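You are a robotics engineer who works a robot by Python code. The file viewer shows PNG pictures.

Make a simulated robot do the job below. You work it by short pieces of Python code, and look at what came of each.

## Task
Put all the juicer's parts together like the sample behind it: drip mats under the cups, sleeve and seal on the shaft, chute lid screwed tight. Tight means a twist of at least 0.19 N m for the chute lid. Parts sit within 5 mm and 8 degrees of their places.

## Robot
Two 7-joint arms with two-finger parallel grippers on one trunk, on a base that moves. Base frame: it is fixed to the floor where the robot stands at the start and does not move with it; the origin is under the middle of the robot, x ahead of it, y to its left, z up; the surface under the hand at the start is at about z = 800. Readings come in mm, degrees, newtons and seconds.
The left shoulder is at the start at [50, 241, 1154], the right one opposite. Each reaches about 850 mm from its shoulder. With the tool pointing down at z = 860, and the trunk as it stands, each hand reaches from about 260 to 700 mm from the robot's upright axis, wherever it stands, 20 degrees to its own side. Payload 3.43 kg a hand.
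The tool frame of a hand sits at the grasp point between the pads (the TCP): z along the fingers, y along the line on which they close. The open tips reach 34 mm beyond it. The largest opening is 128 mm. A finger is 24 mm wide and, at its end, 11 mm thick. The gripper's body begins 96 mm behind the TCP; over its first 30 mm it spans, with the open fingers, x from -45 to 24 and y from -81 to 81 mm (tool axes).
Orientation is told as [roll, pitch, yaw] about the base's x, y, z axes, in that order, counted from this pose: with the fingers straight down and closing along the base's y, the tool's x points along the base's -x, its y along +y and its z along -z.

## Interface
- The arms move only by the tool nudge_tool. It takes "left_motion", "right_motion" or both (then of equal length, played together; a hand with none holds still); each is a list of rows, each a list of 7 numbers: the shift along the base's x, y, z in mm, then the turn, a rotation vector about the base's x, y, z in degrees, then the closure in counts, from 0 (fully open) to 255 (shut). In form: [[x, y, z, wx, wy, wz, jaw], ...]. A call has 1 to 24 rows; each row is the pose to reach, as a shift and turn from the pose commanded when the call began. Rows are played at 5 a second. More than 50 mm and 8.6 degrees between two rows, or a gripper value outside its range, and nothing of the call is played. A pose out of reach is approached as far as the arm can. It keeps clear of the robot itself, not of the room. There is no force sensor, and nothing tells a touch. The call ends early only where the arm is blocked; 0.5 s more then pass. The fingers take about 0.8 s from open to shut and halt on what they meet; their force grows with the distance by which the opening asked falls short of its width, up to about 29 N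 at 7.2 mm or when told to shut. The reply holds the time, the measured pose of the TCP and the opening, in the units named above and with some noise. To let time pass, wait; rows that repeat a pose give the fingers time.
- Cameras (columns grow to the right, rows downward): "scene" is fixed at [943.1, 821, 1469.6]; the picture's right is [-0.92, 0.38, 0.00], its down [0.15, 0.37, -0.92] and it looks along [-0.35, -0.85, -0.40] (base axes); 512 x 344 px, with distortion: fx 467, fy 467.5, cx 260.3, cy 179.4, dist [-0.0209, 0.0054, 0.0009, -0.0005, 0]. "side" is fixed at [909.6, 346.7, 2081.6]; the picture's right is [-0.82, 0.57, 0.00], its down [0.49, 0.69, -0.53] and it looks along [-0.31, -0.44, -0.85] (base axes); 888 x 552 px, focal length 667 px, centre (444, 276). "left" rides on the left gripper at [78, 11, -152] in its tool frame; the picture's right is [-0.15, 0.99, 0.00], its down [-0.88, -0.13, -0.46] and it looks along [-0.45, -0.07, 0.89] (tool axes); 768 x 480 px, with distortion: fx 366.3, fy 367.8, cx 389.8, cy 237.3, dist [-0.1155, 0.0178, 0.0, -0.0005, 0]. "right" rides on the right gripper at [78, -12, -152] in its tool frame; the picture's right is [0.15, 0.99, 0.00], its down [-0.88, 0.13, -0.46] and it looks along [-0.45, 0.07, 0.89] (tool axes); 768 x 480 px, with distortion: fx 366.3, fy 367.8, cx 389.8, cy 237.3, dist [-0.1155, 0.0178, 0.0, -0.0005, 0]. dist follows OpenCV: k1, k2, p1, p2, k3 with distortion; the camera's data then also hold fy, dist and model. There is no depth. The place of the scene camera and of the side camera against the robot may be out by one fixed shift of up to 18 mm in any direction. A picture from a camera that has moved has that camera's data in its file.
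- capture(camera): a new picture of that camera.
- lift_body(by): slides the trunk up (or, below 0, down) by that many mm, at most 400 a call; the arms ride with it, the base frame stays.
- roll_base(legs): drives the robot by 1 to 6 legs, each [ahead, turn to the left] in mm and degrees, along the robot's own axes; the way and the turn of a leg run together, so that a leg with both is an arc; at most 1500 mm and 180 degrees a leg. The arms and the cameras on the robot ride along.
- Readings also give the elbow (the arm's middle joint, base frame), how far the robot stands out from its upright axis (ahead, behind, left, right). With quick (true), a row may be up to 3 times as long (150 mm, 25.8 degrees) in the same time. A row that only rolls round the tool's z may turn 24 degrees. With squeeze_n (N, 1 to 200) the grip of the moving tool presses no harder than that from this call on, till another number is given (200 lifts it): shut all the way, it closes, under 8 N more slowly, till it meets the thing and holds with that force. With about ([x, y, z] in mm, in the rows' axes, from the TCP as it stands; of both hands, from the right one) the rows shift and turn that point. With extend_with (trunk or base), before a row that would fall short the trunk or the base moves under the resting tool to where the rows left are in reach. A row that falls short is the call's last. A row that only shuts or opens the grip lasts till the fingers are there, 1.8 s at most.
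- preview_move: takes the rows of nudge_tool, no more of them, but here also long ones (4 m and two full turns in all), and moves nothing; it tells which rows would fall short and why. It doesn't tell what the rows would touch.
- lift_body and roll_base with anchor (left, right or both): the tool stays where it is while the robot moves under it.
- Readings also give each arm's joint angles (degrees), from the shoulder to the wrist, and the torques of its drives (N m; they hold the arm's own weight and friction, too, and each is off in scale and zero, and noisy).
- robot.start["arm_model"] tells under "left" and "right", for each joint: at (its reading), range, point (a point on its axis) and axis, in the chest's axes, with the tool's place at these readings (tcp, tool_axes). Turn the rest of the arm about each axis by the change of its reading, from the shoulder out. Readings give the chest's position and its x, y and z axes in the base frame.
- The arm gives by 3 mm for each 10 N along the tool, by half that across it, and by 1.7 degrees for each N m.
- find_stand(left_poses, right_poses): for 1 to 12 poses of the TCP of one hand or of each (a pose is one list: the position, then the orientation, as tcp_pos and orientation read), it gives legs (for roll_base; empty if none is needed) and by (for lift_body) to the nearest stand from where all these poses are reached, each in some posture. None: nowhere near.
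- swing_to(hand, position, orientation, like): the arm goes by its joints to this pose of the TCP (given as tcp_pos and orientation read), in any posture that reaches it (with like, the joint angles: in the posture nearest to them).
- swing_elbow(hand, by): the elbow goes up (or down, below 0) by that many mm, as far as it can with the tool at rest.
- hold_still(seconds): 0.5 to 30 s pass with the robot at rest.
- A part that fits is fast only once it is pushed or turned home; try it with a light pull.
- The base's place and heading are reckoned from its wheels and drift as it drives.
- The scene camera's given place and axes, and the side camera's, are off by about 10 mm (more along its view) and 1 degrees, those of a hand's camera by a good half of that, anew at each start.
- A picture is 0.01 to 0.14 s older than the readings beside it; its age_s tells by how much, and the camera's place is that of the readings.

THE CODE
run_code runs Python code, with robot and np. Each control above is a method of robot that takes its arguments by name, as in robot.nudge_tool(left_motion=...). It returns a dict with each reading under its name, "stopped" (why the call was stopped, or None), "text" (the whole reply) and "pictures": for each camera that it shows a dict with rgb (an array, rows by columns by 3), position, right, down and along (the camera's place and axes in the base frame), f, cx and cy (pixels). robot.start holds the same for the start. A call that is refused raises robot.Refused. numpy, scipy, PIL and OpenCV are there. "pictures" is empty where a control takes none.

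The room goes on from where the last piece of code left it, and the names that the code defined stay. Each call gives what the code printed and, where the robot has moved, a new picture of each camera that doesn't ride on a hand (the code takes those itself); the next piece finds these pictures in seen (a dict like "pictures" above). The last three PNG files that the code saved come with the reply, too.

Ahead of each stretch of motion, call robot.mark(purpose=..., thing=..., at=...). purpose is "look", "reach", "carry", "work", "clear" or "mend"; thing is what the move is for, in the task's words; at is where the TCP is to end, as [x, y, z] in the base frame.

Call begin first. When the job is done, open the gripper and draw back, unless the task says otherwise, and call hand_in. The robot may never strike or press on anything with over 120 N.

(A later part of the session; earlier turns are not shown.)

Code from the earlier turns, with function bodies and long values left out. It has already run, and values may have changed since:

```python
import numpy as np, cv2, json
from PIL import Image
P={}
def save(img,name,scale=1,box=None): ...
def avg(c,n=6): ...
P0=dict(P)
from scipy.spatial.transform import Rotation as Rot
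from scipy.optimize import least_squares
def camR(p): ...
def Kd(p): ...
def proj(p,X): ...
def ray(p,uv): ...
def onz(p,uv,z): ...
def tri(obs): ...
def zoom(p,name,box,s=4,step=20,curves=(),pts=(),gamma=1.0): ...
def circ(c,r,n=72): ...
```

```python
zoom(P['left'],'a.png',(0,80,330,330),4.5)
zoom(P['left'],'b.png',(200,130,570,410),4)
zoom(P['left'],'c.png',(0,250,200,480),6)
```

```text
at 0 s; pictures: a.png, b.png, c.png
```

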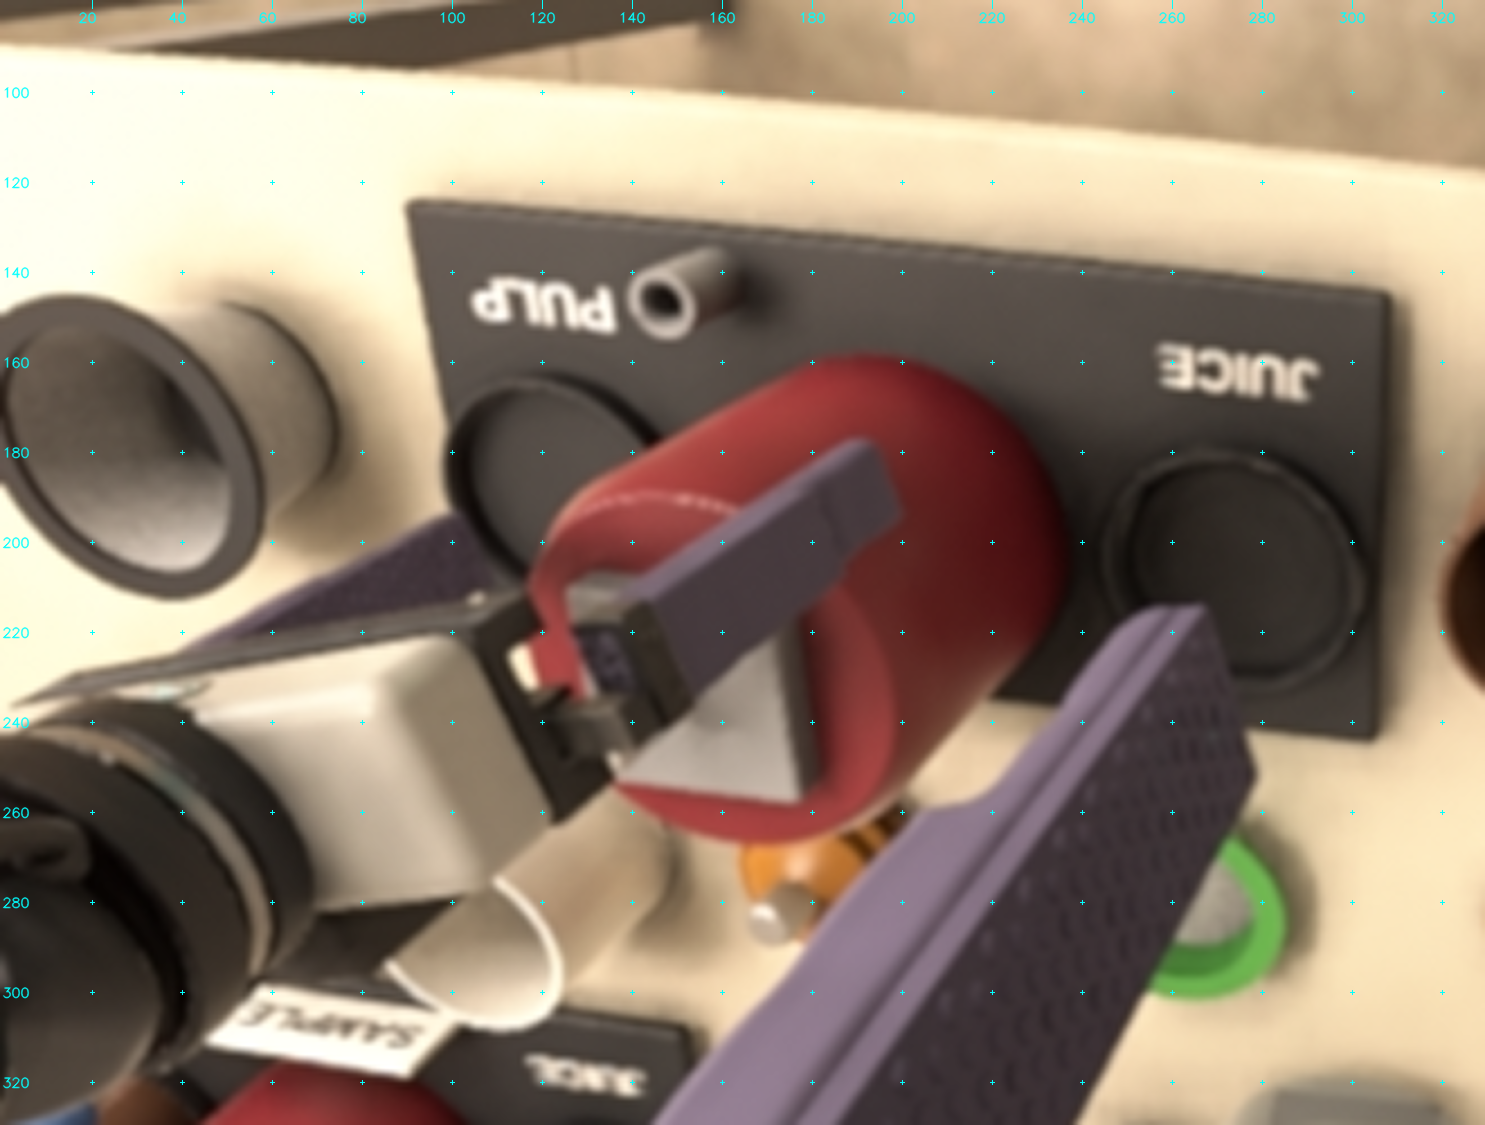

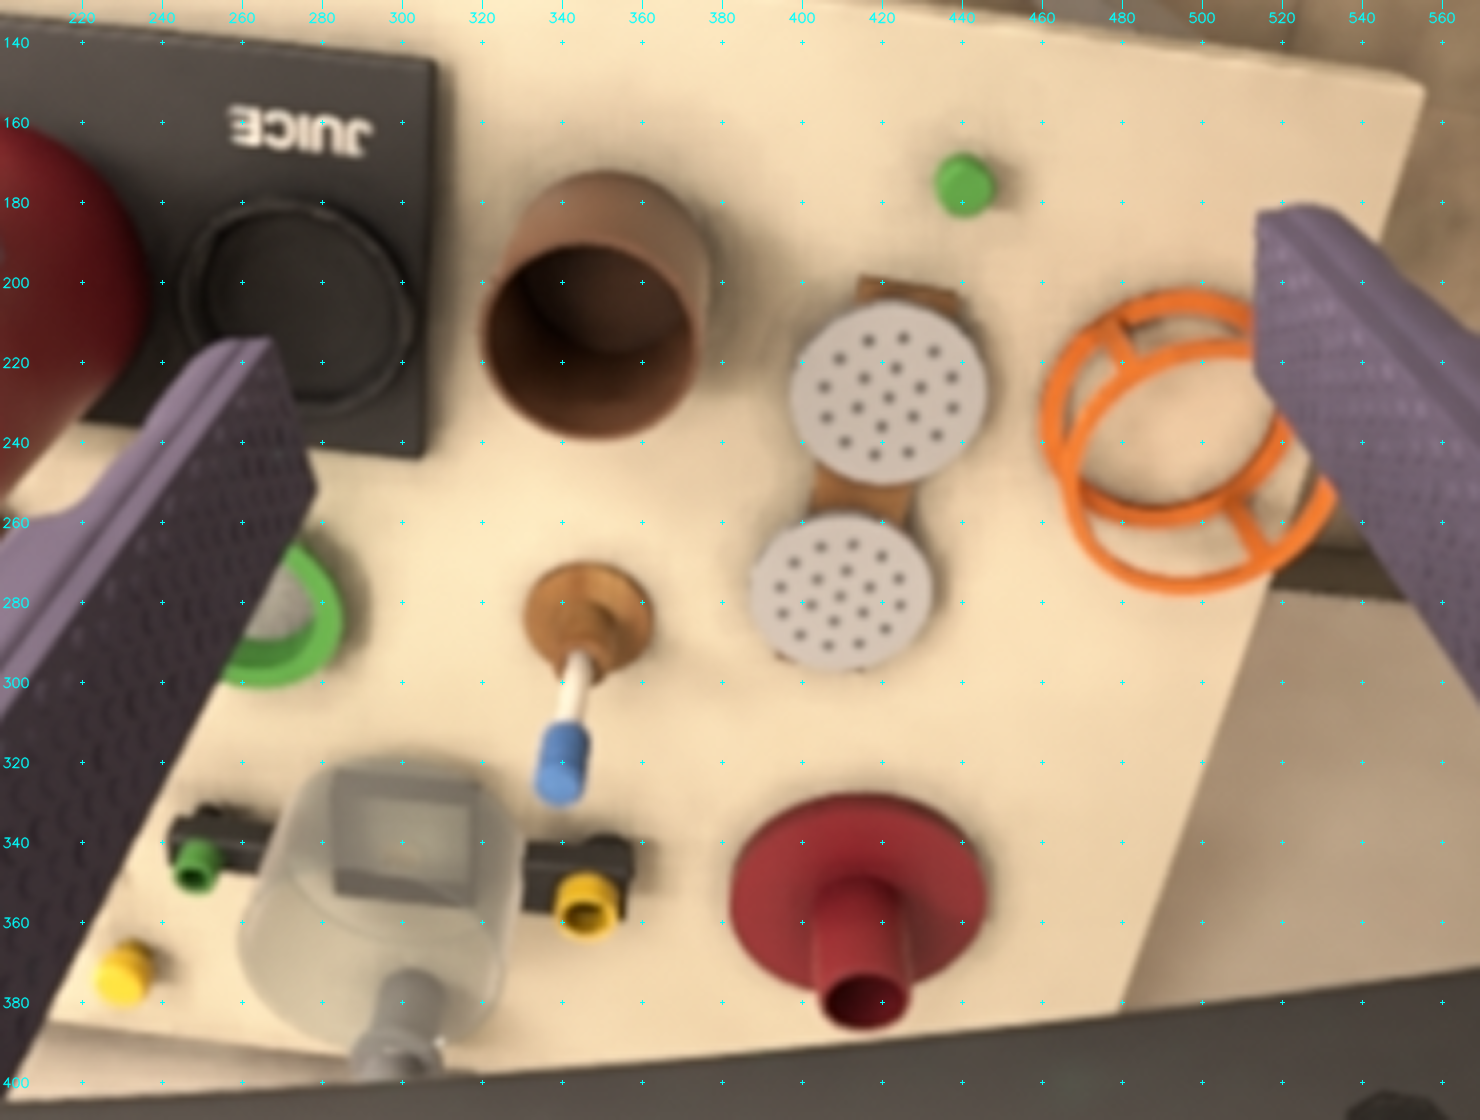

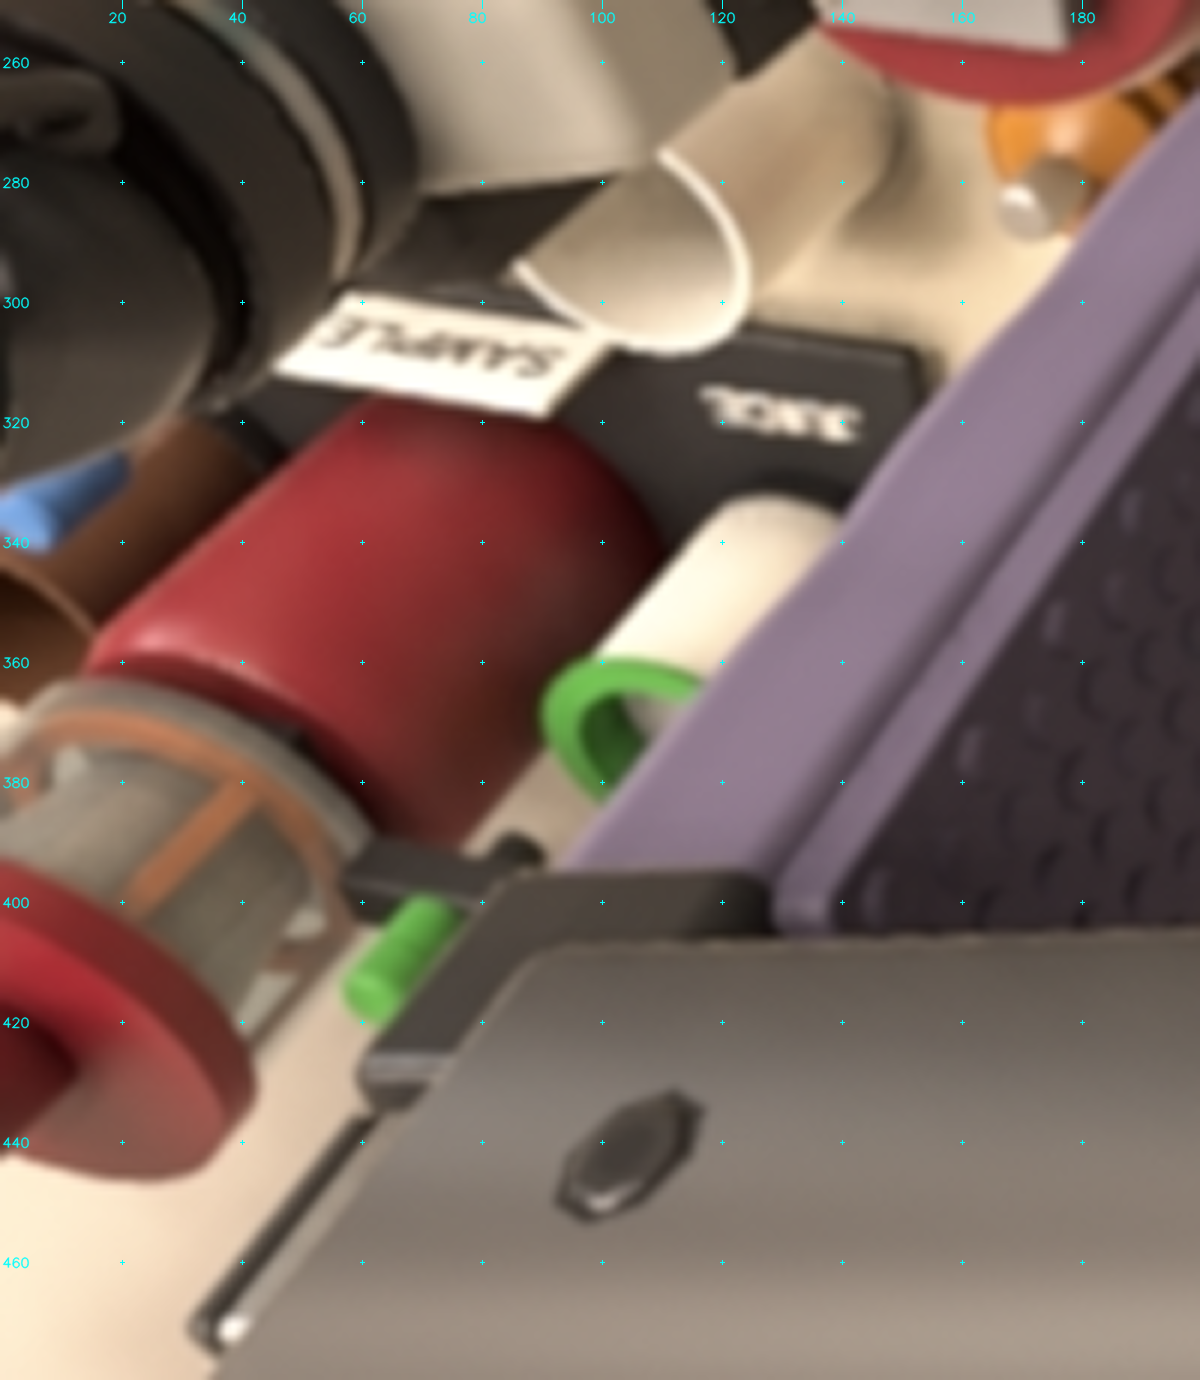

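```python
zoom(P['right'],'a.png',(160,0,460,340),4)
zoom(P['right'],'b.png',(420,140,768,420),4)
zoom(P['scene'],'c.png',(105,135,395,340),5)
```

```text
at 0 s; pictures: a.png, b.png, c.png
```

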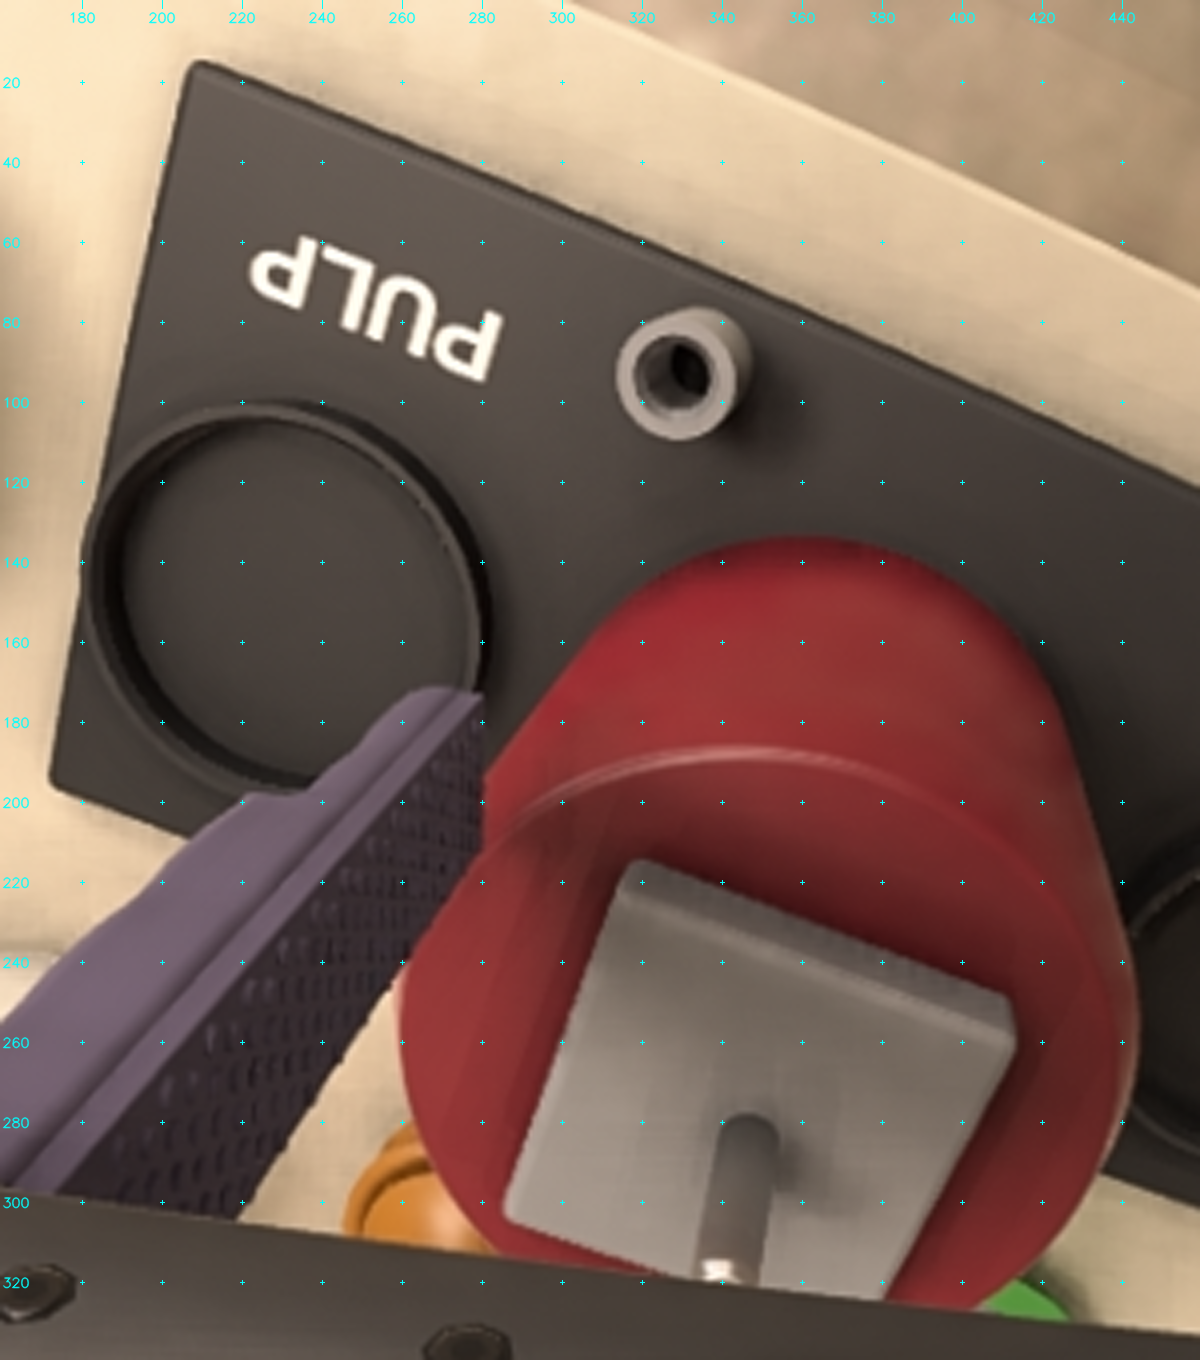

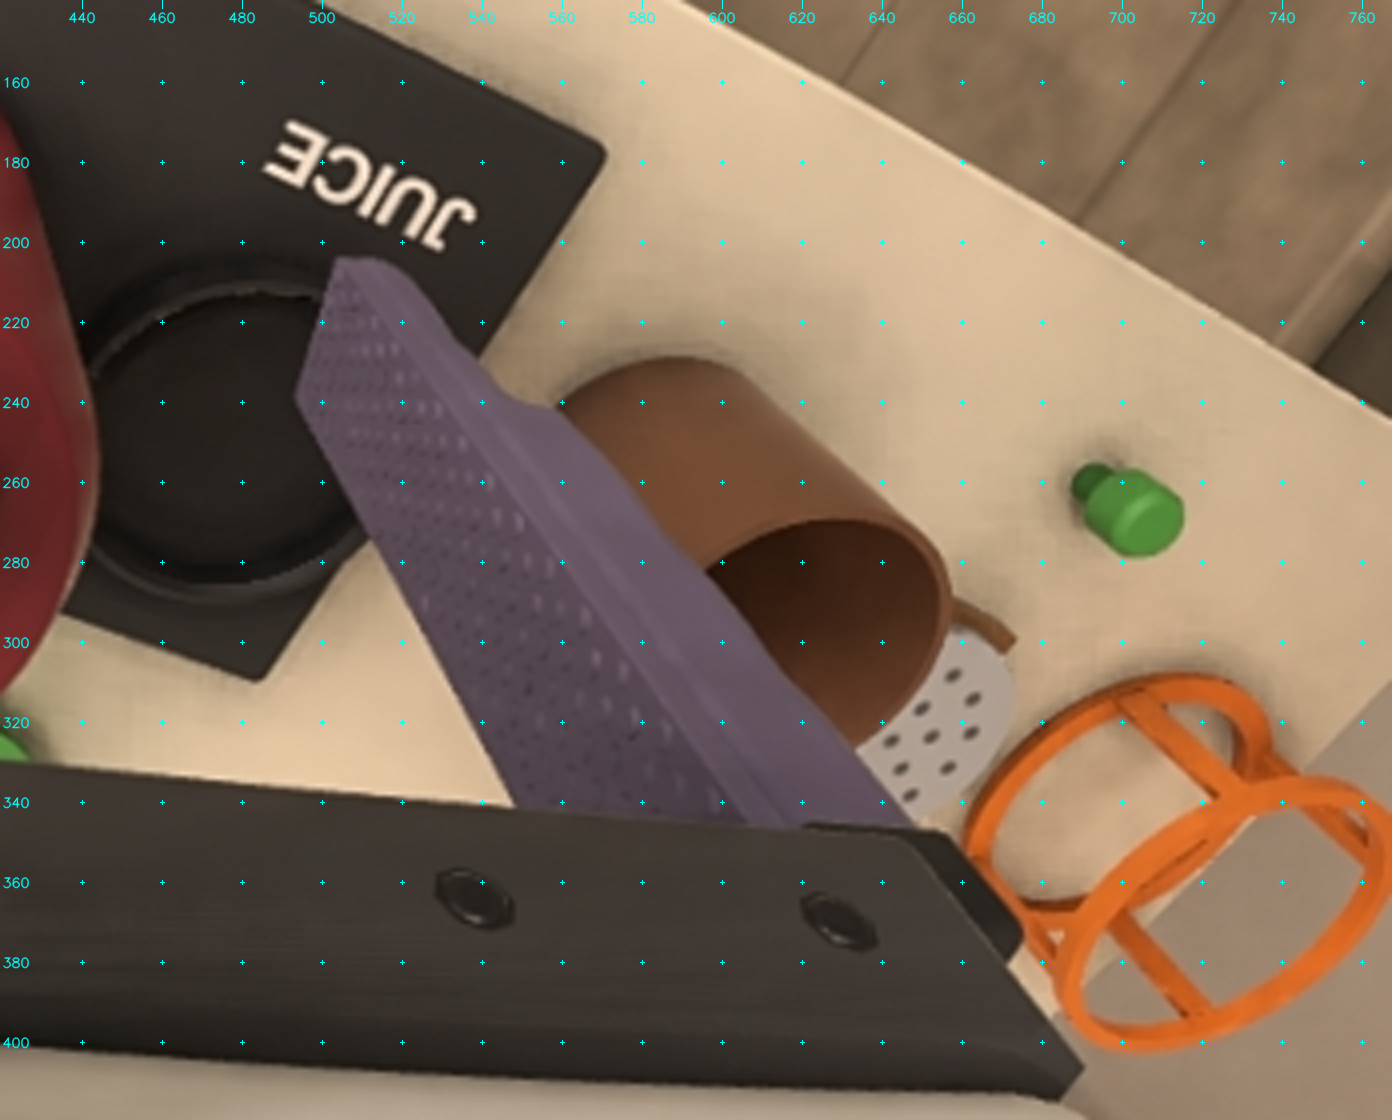

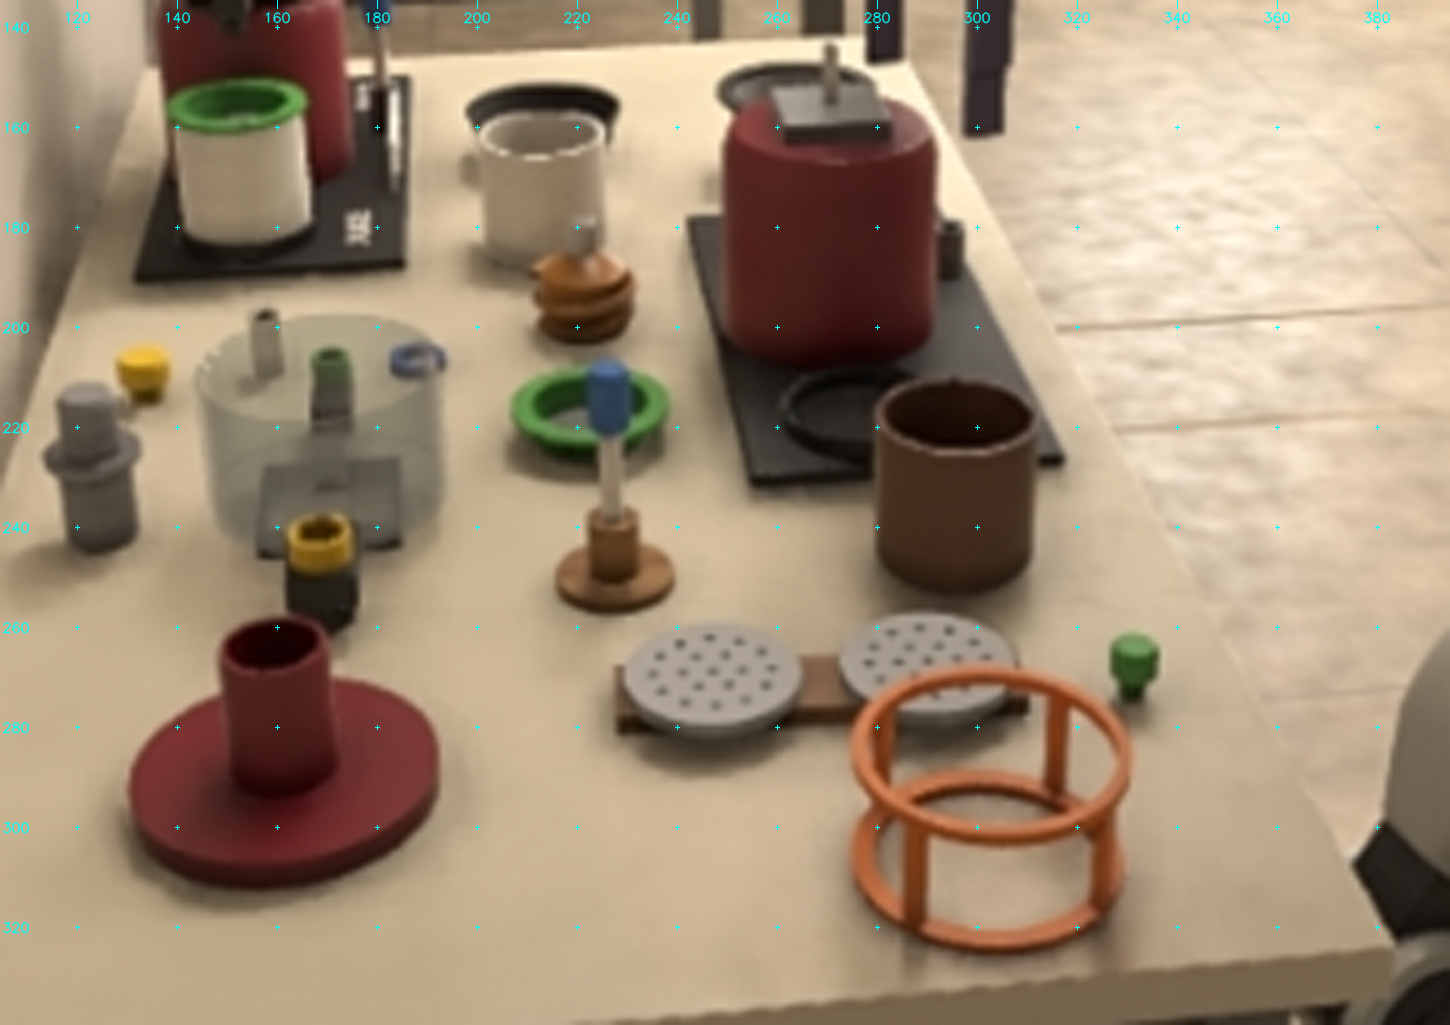

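```python
def Rtool(o): return Rot.from_euler('xyz',o,degrees=True).as_matrix()@np.diag([-1.,1,-1])
obs0={
'pl_NR':dict(side=(460.3,168.7),left=(90,124.5),right=(207,14.5)),
'pl_FR':dict(side=(391,187.3),scene=(242,177.7),right=(171,194.5)),
'pl_NL':dict(side=(519.3,289),scene=(317.3,225.5),left=(308,145),right=(572,177)),
'pl_FL':dict(side=(442,312),scene=(254.8,229.7),left=(305,244),right=(484.5,310.5)),
'tab':dict(side=(621.5,457.5),scene=(383,323.7),left=(555.5,151.5)),
'gplug':dict(side=(552.8,375),scene=(331.3,263.7),left=(441,177),right=(706,270)),
'mat1':dict(side=(504.5,386),scene=(290.3,266.3),left=(421.7,228.8)),
'mat2':dict(side=(454.7,399.9),scene=(247.2,268.8),left=(409.5,278.5)),
'brush':dict(side=(415.2,331),scene=(226,208.3),left=(339,326)),
'ysock':dict(side=(346.3,377),scene=(168.5,240.3),left=(345.7,358.5)),
'gsock':dict(side=(320.3,295),scene=(170.7,206),left=(247.5,349)),
'chute':dict(side=(359,442),scene=(159.3,263),left=(415.7,380)),
'yplug':dict(side=(263.8,294),scene=(133,206.3),left=(229.5,375.5)),
'auger':dict(side=(373.6,224.6),scene=(221.5,179),left=(170.5,284.5)),
'shaft':dict(side=(444.7,184),scene=(270.7,143.5)),
'sq_FR':dict(side=(425,189.5),right=(285,303),scene=(258.7,152)),
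'sq_NR':dict(side=(454.3,181.5),right=(313,224),scene=(278.5,151.5)),
'sq_NL':dict(side=(464.7,204),right=(414,260),scene=(283,159)),
'sq_FL':dict(side=(435,212),scene=(261.3,159.7),left=(177,257.5)),
'holder':dict(left=(146.5,146),right=(329,93.7)),
'bcup':dict(side=(500.7,312.7),scene=(295.5,217.5),left=(346.5,214)),
'sp_NL':dict(side=(316.8,223),scene=(185.5,187),left=(151.5,307.5)),
'sleeve':dict(side=(292.2,272),scene=(157.3,197.5)),
'seal':dict(side=(335.8,270.6),scene=(188.2,205.5)),
'pusher':dict(side=(270.5,346.5),scene=(122,213.5)),
'sieve':dict(side=(392.6,292),scene=(222.5,215.5)),
'wcup':dict(side=(349,182),scene=(212.5,161.3)),
'strainer':dict(side=(413.5,134),scene=(264,152.5)),
'hopper':dict(side=(336,144),scene=(213.3,157)),
'cage':dict(side=(533.7,439),scene=(303,285)),
'bowl':dict(side=(330,325.5),scene=(168.3,208.3)),
}
S=robot.start
TP={h:(np.array(S[h+'_tcp_pos']),Rtool(S[h+'_orientation'])) for h in('left','right')}
ftip={'left':[((1,-1),(267,213.7)),((-1,-1),(278.5,251)),((1,1),(513.5,183)),((-1,1),(513.5,223))],
      'right':[((1,-1),(280,173)),((1,1),(503.5,204)),((-1,1),(493.5,238))]}
def corr(p,d):
    R=camR(p); q=dict(p); R2=Rot.from_rotvec(np.radians(d[3:6])).as_matrix()@R
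    q['position']=p['position']+R.T@d[:3]; q['right'],q['down'],q['along']=R2; return q
cams=['scene','side','left','right']; names=list(obs0)
X0=np.array([tri([(P0[c],uv) for c,uv in obs0[n].items()])[0] for n in names])
def res(x):
    C={c:corr(P0[c],x[6*i:6*i+6]) for i,c in enumerate(cams)}; w,zt=x[24:26]; X=x[26:].reshape(-1,3); r=[]
    for n,Xn in zip(names,X):
        for c,uv in obs0[n].items(): r+=list((proj(C[c],Xn)[0]-uv)/0.6)
    for h in ftip:
        for (sx,sy),uv in ftip[h]:
            r+=list((proj(C[h],TP[h][0]+TP[h][1]@np.array([sx*w,sy*64,zt]))[0]-uv)/1.0)
    for i,(a,b) in enumerate([(12,1),(12,1),(3.5,.4),(3.5,.4)]): r+=list(x[6*i:6*i+3]/a)+list(x[6*i+3:6*i+6]/b)
    r+=[(w-12)/1,(zt-34)/1]
    zs=[X[names.index(n),2] for n in('pl_NR','pl_FR','pl_NL','pl_FL','sp_NL')]; r+=list((zs-np.mean(zs))/.7)
    r+=[(X[names.index('mat1'),2]-X[names.index('mat2'),2])/.3]
    return np.array(r)
s=least_squares(res,np.r_[np.zeros(24),12,34,X0.ravel()],loss='soft_l1')
print(np.round(s.x[:24].reshape(4,6),2),s.x[24:26],np.sqrt(np.mean(s.fun**2)))
CC={c:s.x[6*i:6*i+6] for i,c in enumerate(cams)}
XP=dict(zip(names,s.x[26:].reshape(-1,3)))
C0={c:corr(P0[c],CC[c]) for c in cams}
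for n in names: print(n,np.round(XP[n],1),{c:np.round(proj(C0[c],XP[n])[0]-uv,1).tolist() for c,uv in obs0[n].items()})
for h in ftip:
    print([np.round(proj(C0[h],TP[h][0]+TP[h][1]@np.array([sx*s.x[24],sy*64,s.x[25]]))[0]-uv,1).tolist() for (sx,sy),uv in ftip[h]])
```

```text
[[ 4.450e+00  8.570e+00 -5.150e+00 -3.000e-01 -2.500e-01 -4.200e-01]
 [-4.300e-01  5.160e+00  1.331e+01 -3.400e-01  3.400e-01  2.900e-01]
 [-9.900e-01 -7.520e+00  1.102e+01  1.800e-01 -9.000e-02  7.000e-01]
 [-1.810e+00  2.580e+00 -6.730e+00 -1.000e-02  5.000e-02 -1.000e-01]] [11.22716591 33.8389578 ] 0.45715500046825175
pl_NR [ 239.9 -558.3  810.5] {'side': [-0.1, -0.1], 'left': [0.2, -0.5], 'right': [-0.1, 0.1]}
pl_FR [ 413.6 -605.9  810.4] {'side': [0.1, -0.2], 'scene': [-0.1, 0.2], 'right': [0.0, 0.0]}
pl_NL [ 336.3 -196.4  810.2] {'side': [0.1, 0.1], 'scene': [0.1, -0.3], 'left': [-0.1, -0.1], 'right': [-0.0, 0.2]}
pl_FL [ 511.6 -243.6  810.7] {'side': [0.0, 1.0], 'scene': [0.0, -0.2], 'left': [-0.0, 0.3], 'right': [-0.1, -0.4]}
tab [403.2 208.7 794.2] {'side': [-0.4, -0.0], 'scene': [0.3, 0.0], 'left': [0.1, -0.0]}
gplug [413.3   8.7 824.3] {'side': [-0.0, 0.1], 'scene': [-0.1, 0.1], 'left': [-0.2, -0.3], 'right': [0.1, 0.2]}
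mat1 [505.4 -30.5 817.1] {'side': [-0.0, -0.2], 'scene': [-0.2, 0.1], 'left': [0.2, -0.2]}
mat2 [605.3 -63.  817.1] {'side': [-0.1, -0.0], 'scene': [-0.1, -0.2], 'left': [0.2, -0.2]}
brush [ 612.6 -186.7  924.2] {'side': [0.1, 0.2], 'scene': [0.1, 0.1], 'left': [-0.2, 0.2]}
ysock [ 761.5 -213.2  850.1] {'side': [0.2, 0.0], 'scene': [0.0, 0.2], 'left': [-0.2, 0.2]}
gsock [ 712.3 -408.8  850.1] {'side': [0.0, 0.0], 'scene': [-0.3, -0.4], 'left': [0.1, -0.3]}
chute [810.6 -75.7 878.5] {'side': [0.1, -0.1], 'scene': [-0.0, 0.1], 'left': [-0.0, 0.1]}
yplug [ 808.8 -495.1  827.5] {'side': [-0.2, 0.1], 'scene': [0.4, -0.1], 'left': [0.0, -0.0]}
auger [ 528.1 -488.3  872.5] {'side': [0.2, 0.1], 'scene': [-0.4, -0.1], 'left': [-0.1, -0.0]}
shaft [ 391.2 -406.7  998.9] {'side': [0.1, -0.0], 'scene': [-0.1, 0.0]}
sq_FR [ 415.2 -445.8  959.8] {'side': [0.3, -0.2], 'right': [-0.0, 0.1], 'scene': [-0.2, 0.6]}
sq_NR [ 352.7 -429.2  960.2] {'side': [-0.8, -0.1], 'right': [0.1, -0.0], 'scene': [0.3, -0.0]}
sq_NL [ 368.9 -364.6  959.8] {'side': [0.1, 0.0], 'right': [-0.0, -0.0], 'scene': [-0.1, -0.0]}
sq_FL [ 432.8 -382.6  960.8] {'side': [0.0, -0.2], 'scene': [-0.1, 0.0], 'left': [0.1, -0.0]}
holder [ 289.4 -440.7  850.7] {'left': [0.1, 0.4], 'right': [0.0, -0.2]}
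bcup [ 434.4 -143.8  880.5] {'side': [-0.0, -0.2], 'scene': [0.3, 0.3], 'left': [-0.0, 0.2]}
sp_NL [ 616.6 -611.9  810.2] {'side': [0.1, 0.3], 'scene': [0.3, -0.4], 'left': [-0.1, 0.2]}
sleeve [ 732.8 -502.8  839.1] {'side': [-0.1, 0.0], 'scene': [0.1, -0.0]}
seal [ 645.4 -471.3  808.4] {'side': [0.1, -0.0], 'scene': [-0.1, 0.0]}
pusher [ 856.4 -337.5  887.6] {'side': [-0.0, 0.0], 'scene': [0.0, -0.0]}
sieve [ 573.4 -344.6  819.4] {'side': [-0.0, 0.0], 'scene': [0.1, -0.0]}
wcup [ 515.3 -617.8  885.2] {'side': [-0.1, 0.0], 'scene': [0.1, -0.0]}
strainer [ 298.4 -677.1  865.7] {'side': [0.1, -0.0], 'scene': [-0.2, 0.0]}
hopper [ 462.5 -785.   835.4] {'side': [-0.0, 0.0], 'scene': [0.0, -0.0]}
cage [538.   97.1 856.9] {'side': [0.1, -0.0], 'scene': [-0.1, 0.0]}
bowl [ 737.4 -309.1  892.5] {'side': [0.1, -0.0], 'scene': [-0.1, 0.0]}
[[0.2, 0.5], [0.2, 0.2], [0.0, -0.5], [-0.5, -0.3]]
[[-0.3, 0.0], [0.2, -0.2], [-0.0, 0.3]]
at 0 s; pictures: none, as the robot has not moved
```

```python
def dia(p,c,uvs):
    q=onz(p,uvs,c[2]); return np.round(2*np.linalg.norm(q[:,:2]-c[:2],axis=1),1)
sd=C0['side']
print('bcup',dia(sd,XP['bcup'],[(479.7,313),(521.7,313)]))
print('wcup',dia(sd,XP['wcup'],[(330.5,183),(367.5,181)]))
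print('mat',dia(sd,XP['mat1'],[(483.3,386),(526,386)]))
print('sieve',dia(sd,XP['sieve'],[(371.3,293),(414,291),(376.7,293),(408.7,291)]))
print('strainer',dia(sd,XP['strainer'],[(389.3,135),(437.7,134),(393.7,135),(433,134)]))
print('hopper',dia(sd,XP['hopper'],[(312.5,146),(359.5,142)]))
print('cage',dia(sd,XP['cage'],[(501.3,438),(566.2,440),(505,438),(562.7,440)]))
print('bowl',dia(sd,XP['bowl'],[(297.3,328),(362.5,323)]))
print('chute',dia(sd,XP['chute'],[(345.7,443),(372.3,441),(347.4,443),(370.5,441)]))
print('lid',dia(sd,np.r_[XP['chute'][:2],818],[(325.7,456),(399.7,451)]))
print('seal',dia(sd,XP['seal'],[(327.7,271),(344,270.5),(330.7,271),(341,270.5)]))
print('sleeve',dia(sd,XP['sleeve'],[(288.2,272),(296.2,272),(289.5,272),(295,272)]))
print('yplug',dia(sd,XP['yplug'],[(256,295),(271.3,293)]))
print('ysock',dia(sd,XP['ysock'],[(338,378),(354.7,376),(340.7,378),(352,376)]))
print('gplug',dia(sd,XP['gplug'],[(546.8,375),(558.7,375)]))
print('gsock',dia(sd,XP['gsock'],[(315,295),(325.6,295),(316.8,295),(324,295)]))
print('pusher',dia(sd,XP['pusher'],[(262.7,347),(278.3,346)]))
print('auger',dia(sd,XP['auger'],[(369.3,224.6),(378,224.6)]))
print('brush',dia(sd,XP['brush'],[(409.8,331),(420.7,331)]))
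print('shaft',dia(sd,XP['shaft'],[(442.3,184),(447,184)]))
def zat(p,xy,uv):
    v=ray(p,uv)[0]; o=p['position']; t=(np.array(xy)-o[:2])@v[:2]/(v[:2]@v[:2]); return o+t*v
sc=C0['scene']
# sample axis
print('sample pusher top',tri([(sd,(216.3,65.3)),(sc,(148.5,75.3))]))
print('sample hopper rim',tri([(sd,(217.7,74)),(sc,(148.7,81.5))]))
print('sample gplug top',tri([(sd,(242.3,148)),(sc,(150,122.3))]))
print('sample brush top',tri([(sd,(276.3,116.7)),(sc,(179.7,131))]))
print('sample sieve',tri([(sd,(256.8,191.5)),(sc,(152.2,155.5))]))
print('sample lid top',tri([(sd,(230,106.5)),(sc,(151.5,106.5))]))
zoom(P['side'],'a.png',(540,60,888,500),3,step=40)
zoom(P['scene'],'b.png',(330,40,512,344),4.5)
```

```text
bcup [85.7 85.8]
wcup [85.  85.9]
mat [85.2 86.7]
sieve [92.9 93.9 69.3 70.7]
strainer [120.5 119.3  98.8  96. ]
hopper [117.5 118.1]
cage [120.8 120.5 107.1 107.5]
bowl [130.2 129.4]
chute [48.7 48.3 42.5 41.8]
lid [139.7 141.4]
seal [36.7 36.6 23.2 23.1]
sleeve [17.3 17.9 11.6 12.6]
yplug [32.5 33.3]
ysock [33.4 32.5 22.9 22. ]
gplug [24.1 24. ]
gsock [22.6 22.6 15.  15.7]
pusher [30.5 30.5]
auger [20.3 18.7]
brush [21.3 20.9]
shaft [10.3  9.3]
sample pusher top (array([ 671.31154627, -818.89105041, 1157.20620215]), [array([-0.1,  0. ]), array([ 0.1, -0. ])])
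sample hopper rim (array([ 673.46285884, -820.05912291, 1135.56607452]), [array([ 0.3, -0.1]), array([-0.2,  0. ])])
sample gplug top (array([ 698.16326784, -721.53549372, 1017.90594388]), [array([ 0.2, -0.1]), array([-0.1,  0. ])])
sample brush top (array([ 570.06701661, -854.32445956,  932.72533285]), [array([ 0.3, -0.1]), array([-0.2,  0. ])])
sample sieve (array([ 706.91447393, -691.67665987,  909.72667019]), [array([ 0.2, -0.1]), array([-0.2,  0. ])])
sample lid top (array([ 672.44367523, -819.38717756, 1046.64651735]), [array([ 0.4, -0.1]), array([-0.2,  0. ])])
at 0 s; pictures: a.png, b.png
```

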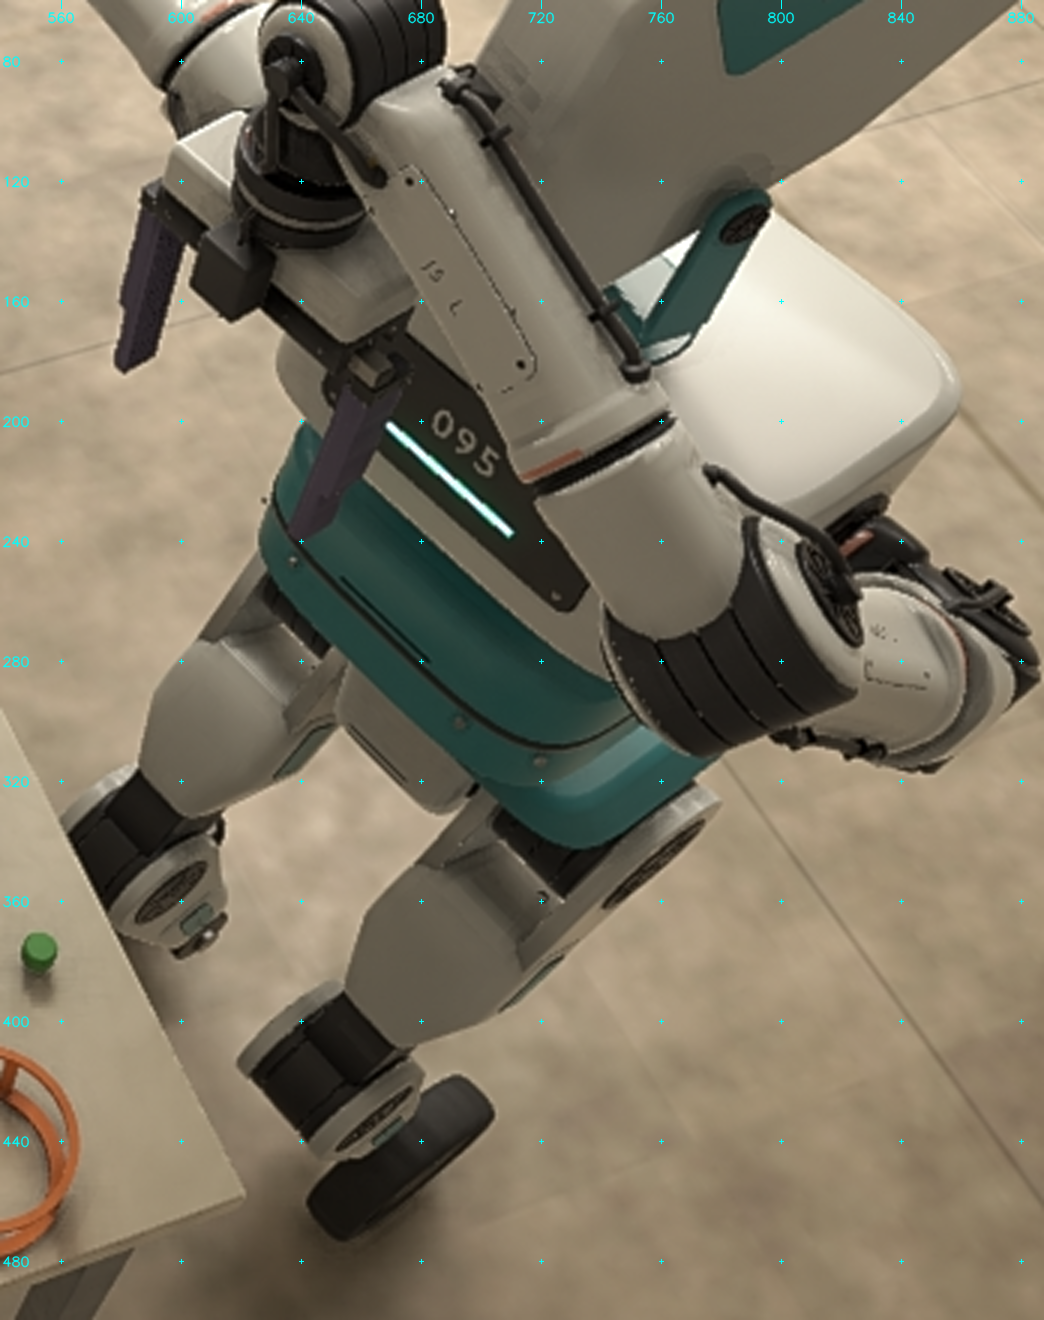

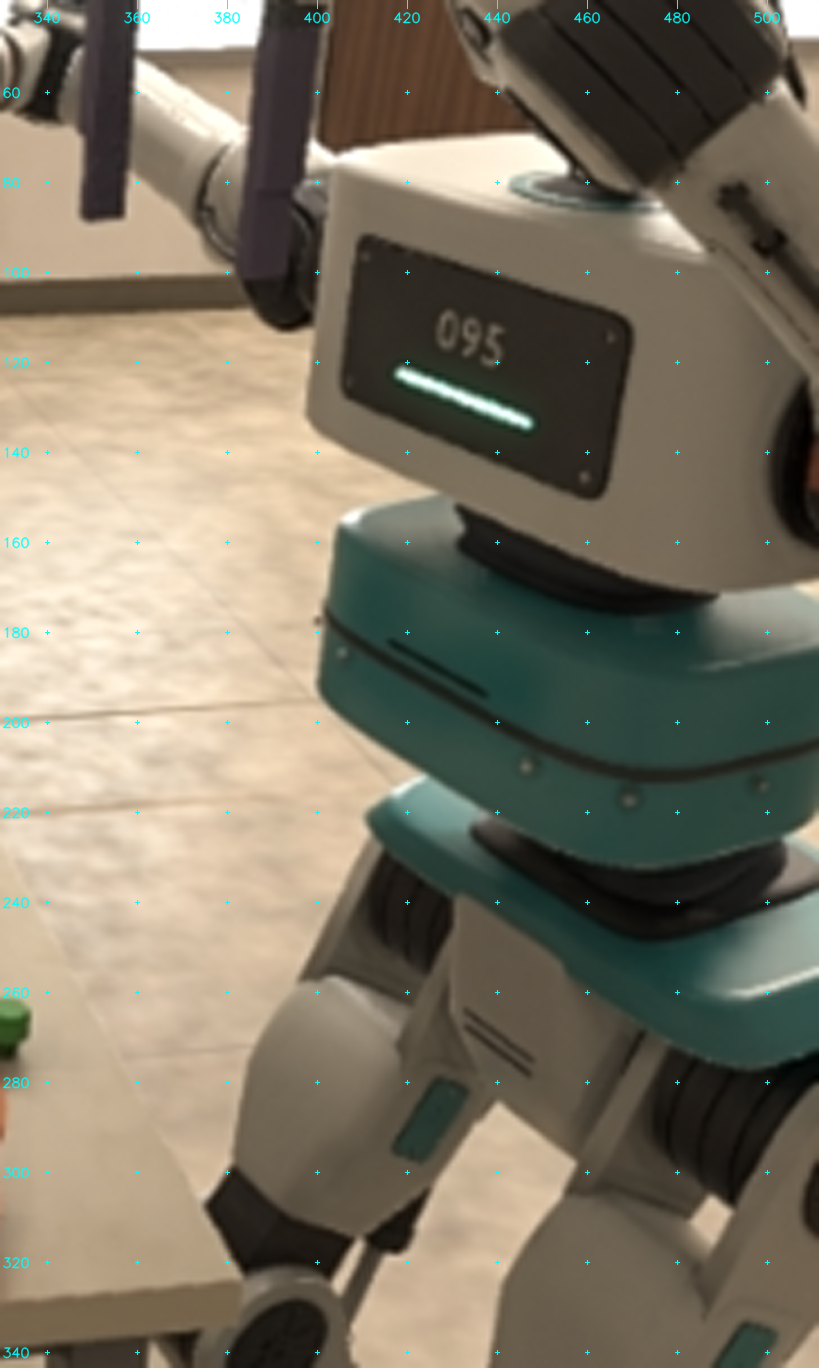

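```python
for a,b in [((669,201),(418,122)),((710,237),(447.5,133.5)),((637.3,246.3),(405.5,184.3)),((692.3,300),(446.5,209.5)),((720,313),(469.3,217)),((724.7,258),(459.3,145.3))]:
    print(tri([(sd,a),(sc,b)]))
rs=[robot.capture(camera='right') for i in range(12)]
print(rs[0].keys()); print(rs[0]['text'])
for k in ['right_tcp_pos','right_orientation','left_tcp_pos','right_joint angles','right_joint torques','robot x, y, heading','chest position','right_opening']:
    if k in rs[0]:
        A=np.array([r[k] for r in rs]); print(k,np.round(A.mean(0),2),np.round(A.std(0),3))
A=np.array([r['pictures']['right']['position'] for r in rs]); print(A.mean(0),A.std(0))
A=np.array([r['pictures']['right']['along'] for r in rs]); print(A.mean(0),A.std(0))
print([r['clock'] for r in rs] if 'clock' in rs[0] else '')
print(np.std([r['pictures']['right']['rgb'][100:200,200:300].astype(float) for r in rs],0).mean())
```

```text
(array([ 149.42493385,  -50.26135864, 1134.47049636]), [array([ 0.2, -0. ]), array([-0.1,  0. ])])
(array([ 146.01595798,   46.77414689, 1132.49066364]), [array([ 0.6, -0.1]), array([-0.4,  0.1])])
(array([138.55571496, -79.18084558, 951.48591825]), [array([ 0.3, -0.1]), array([-0.2,  0.1])])
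(array([136.69762998,  73.74348606, 946.70844962]), [array([ 0.1, -0. ]), array([-0.1,  0. ])])
(array([114.03336314, 124.42924108, 946.14017706]), [array([-0.1,  0. ]), array([ 0., -0.])])
(array([ 145.93795721,   87.2373419 , 1116.70593617]), [array([ 0.4, -0.1]), array([-0.3,  0.1])])
dict_keys(['stopped', 'text', 'taken', 'pictures'])
taken
[ 254.6 -395.2 1152.6] [5.68434189e-14 1.13686838e-13 2.27373675e-13]
[ 0.45    0.068  -0.8905] [1.11022302e-16 1.38777878e-17 1.11022302e-16]

1.8809708076378415
at 0 s; pictures: none, as the robot has not moved
```

```python
for a,b in [((667,311),(440,271)),((736,338),(497,272)),((700,410),(470,400))]:
    print(tri([(sd,a),(sc,b)]))
AM=robot.start['arm_model']
def rotm(a,t):
    K=np.array([[0,-a[2],a[1]],[a[2],0,-a[0]],[-a[1],a[0],0]]); return np.eye(3)+np.sin(t)*K+(1-np.cos(t))*K@K
def fk(h,q,full=False):
    m=AM[h]; R=np.eye(3); t=np.zeros(3); pts=[];axs=[]
    for i in range(7):
        a=np.array(m['axis'][i]); a=a/np.linalg.norm(a); p=np.array(m['point'][i])
        pts.append(R@p+t); axs.append(R@a)
        Ri=rotm(a,np.radians(q[i]-m['at'][i])); t=R@(p-Ri@p)+t; R=R@Ri
    Rt=R@np.array(m['tool_axes']).T; pt=R@np.array(m['tcp'])+t
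    return (pt,Rt,np.array(pts),np.array(axs)) if full else (pt,Rt)
for h in AM:
    pt,Rt,pts,axs=fk(h,AM[h]['at'],True)
    print(h,np.round(np.linalg.norm(np.diff(np.r_[pts,[pt]],axis=0),axis=1),1))
    for e in (2,10,20,30,40,60,90,120,144):
        q=list(AM[h]['at']); q[3]=e; pts=fk(h,q,True)[2]; print(e,round(np.linalg.norm(pts[5]-pts[1])),end='; ')
    print()
a15=np.radians(-15.0); U=np.array([np.cos(a15),np.sin(a15),0]); V=np.array([-np.sin(a15),np.cos(a15),0]); Z=np.array([0,0,1.])
for n in XP: print(n,np.round([XP[n]@U,XP[n]@V,XP[n][2]]),end=' | ')
print()
print(robot.find_stand(left_poses=[[810,-76,860,0,0,-15],[538,97,850,0,0,0],[391,-406,1100,0,0,-60]],right_poses=[[462,-785,830,0,0,-30],[391,-406,1100,0,0,0],[733,-503,830,0,0,-15]]))
```

```text
(array([ 3.84232721e+01, -3.92562839e-01,  6.96484994e+02]), [array([-1.1,  0.2]), array([ 0.9, -0.2])])
(array([ 17.3439525 , 155.68895221, 784.97190573]), [array([ 0.2, -0. ]), array([-0.2,  0. ])])
(array([ -4.06782779, 177.34377604, 363.99259002]), [array([-9.7,  2.2]), array([ 9.1, -1.9])])
left [ 64.4  93.  217.9  98.1 204.   55.  181. ]
2 611; 10 611; 20 608; 30 600; 40 587; 60 548; 90 460; 120 340; 144 227; 
right [ 64.4  93.  217.9  98.1 204.   55.  181. ]
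2 611; 10 611; 20 608; 30 600; 40 587; 60 548; 90 460; 120 340; 144 227; 
pl_NR [ 376. -477.  810.] | pl_FR [ 556. -478.  810.] | pl_NL [ 376. -103.  810.] | pl_FL [ 557. -103.  811.] | tab [335. 306. 794.] | gplug [397. 115. 824.] | mat1 [496. 101. 817.] | mat2 [601.  96. 817.] | brush [640. -22. 924.] | ysock [791.  -9. 850.] | gsock [ 794. -211.  850.] | chute [803. 137. 878.] | yplug [ 909. -269.  827.] | auger [ 636. -335.  872.] | shaft [ 483. -292.  999.] | sq_FR [ 516. -323.  960.] | sq_NR [ 452. -323.  960.] | sq_NL [ 451. -257.  960.] | sq_FL [ 517. -258.  961.] | holder [ 394. -351.  851.] | bcup [457. -26. 880.] | sp_NL [ 754. -431.  810.] | sleeve [ 838. -296.  839.] | seal [ 745. -288.  808.] | pusher [ 915. -104.  888.] | sieve [ 643. -184.  819.] | wcup [ 658. -463.  885.] | strainer [ 463. -577.  866.] | hopper [ 650. -639.  835.] | cage [495. 233. 857.] | bowl [ 792. -108.  892.] | 
{'stopped': None, 'text': 'legs: None\nby: None', 'legs': None, 'by': None, 'pictures': {}}
at 0 s; pictures: scene, side
```

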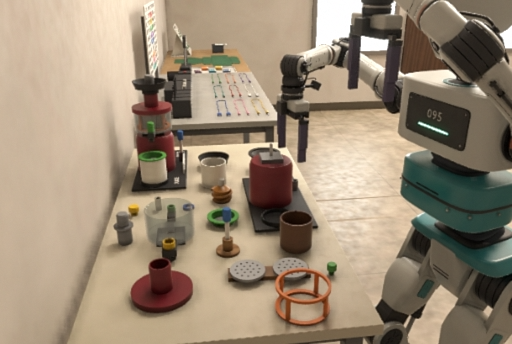

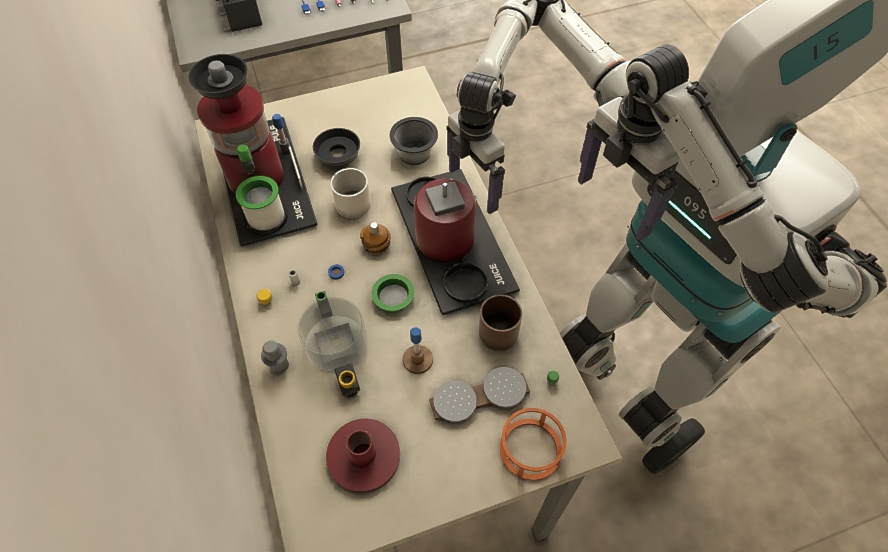

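```python
def tocam_tool(h):
    p=C0[h]; t,R=TP[h]; q=dict(p); q['position']=R.T@(p['position']-t)
    for k in('right','down','along'): q[k]=R.T@p[k]
    return q
def onplane(p,uv,n,d):
    v=ray(p,uv); n=np.array(n,float); t=(d-p['position']@n)/(v@n); return p['position']+v*t[:,None]
ct=tocam_tool('right'); print(ct['position'],tocam_tool('left')['position'])
sil=[(503.5,204),(512,204),(519,208),(530,221),(540,231),(547,239),(558,242),(570,252),(590,275),(610,301),(630,323),(648,346)]
print(np.round(onplane(ct,sil,[1,0,0],11.5),1))
print(np.round(onplane(ct,[(503.5,204),(530,240),(560,282),(590,320),(611,346)],[1,0,0],11.5),1))
print(np.round(onplane(ct,[(493.5,238),(520,285),(548,340)],[0,1,0],64),1))
print('thigh',np.round(onplane(sc,[(402,257),(392,262),(386,275),(381,298),(375,308),(411,221)],[0,1,0],-140)))
print('teal',np.round(onplane(sc,[(430,213),(446,224)],[1,0,0],138)))
zoom(P['right'],'a.png',(480,190,700,400),6,gamma=.7)
zoom(P['side'],'b.png',(435,80,525,225),9,gamma=.6)
zoom(P['scene'],'c.png',(265,0,410,175),7,gamma=.6)
```

```text
[  78.40814045  -12.61541749 -160.70387778] [  78.22383237   11.00315437 -140.22973989]
[[ 11.5  63.4  32.7]
 [ 11.5  69.3  34.9]
 [ 11.5  71.9  29.8]
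 [ 11.5  72.2  12.1]
 [ 11.5  73.3   0.4]
 [ 11.5  73.6  -8.2]
 [ 11.5  78.6 -10. ]
 [ 11.5  80.6 -19.2]
 [ 11.5  80.6 -38.5]
 [ 11.5  79.6 -56.5]
 [ 11.5  80.4 -68.9]
 [ 11.5  80.  -80.3]]
[[ 11.5  63.4  32.7]
 [ 11.5  63.4 -12. ]
 [ 11.5  63.3 -46.9]
 [ 11.5  64.5 -69.3]
 [ 11.5  65.6 -81.6]]
[[-11.1  64.   33.9]
 [-10.6  64.  -16.7]
 [-11.4  64.  -54. ]]
thigh [[  61. -140.  666.]
 [  98. -140.  657.]
 [ 115. -140.  614.]
 [ 123. -140.  529.]
 [ 142. -140.  496.]
 [  45. -140.  789.]]
teal [[138.  24. 914.]
 [138.  81. 911.]]
at 0 s; pictures: a.png, b.png, c.png
```

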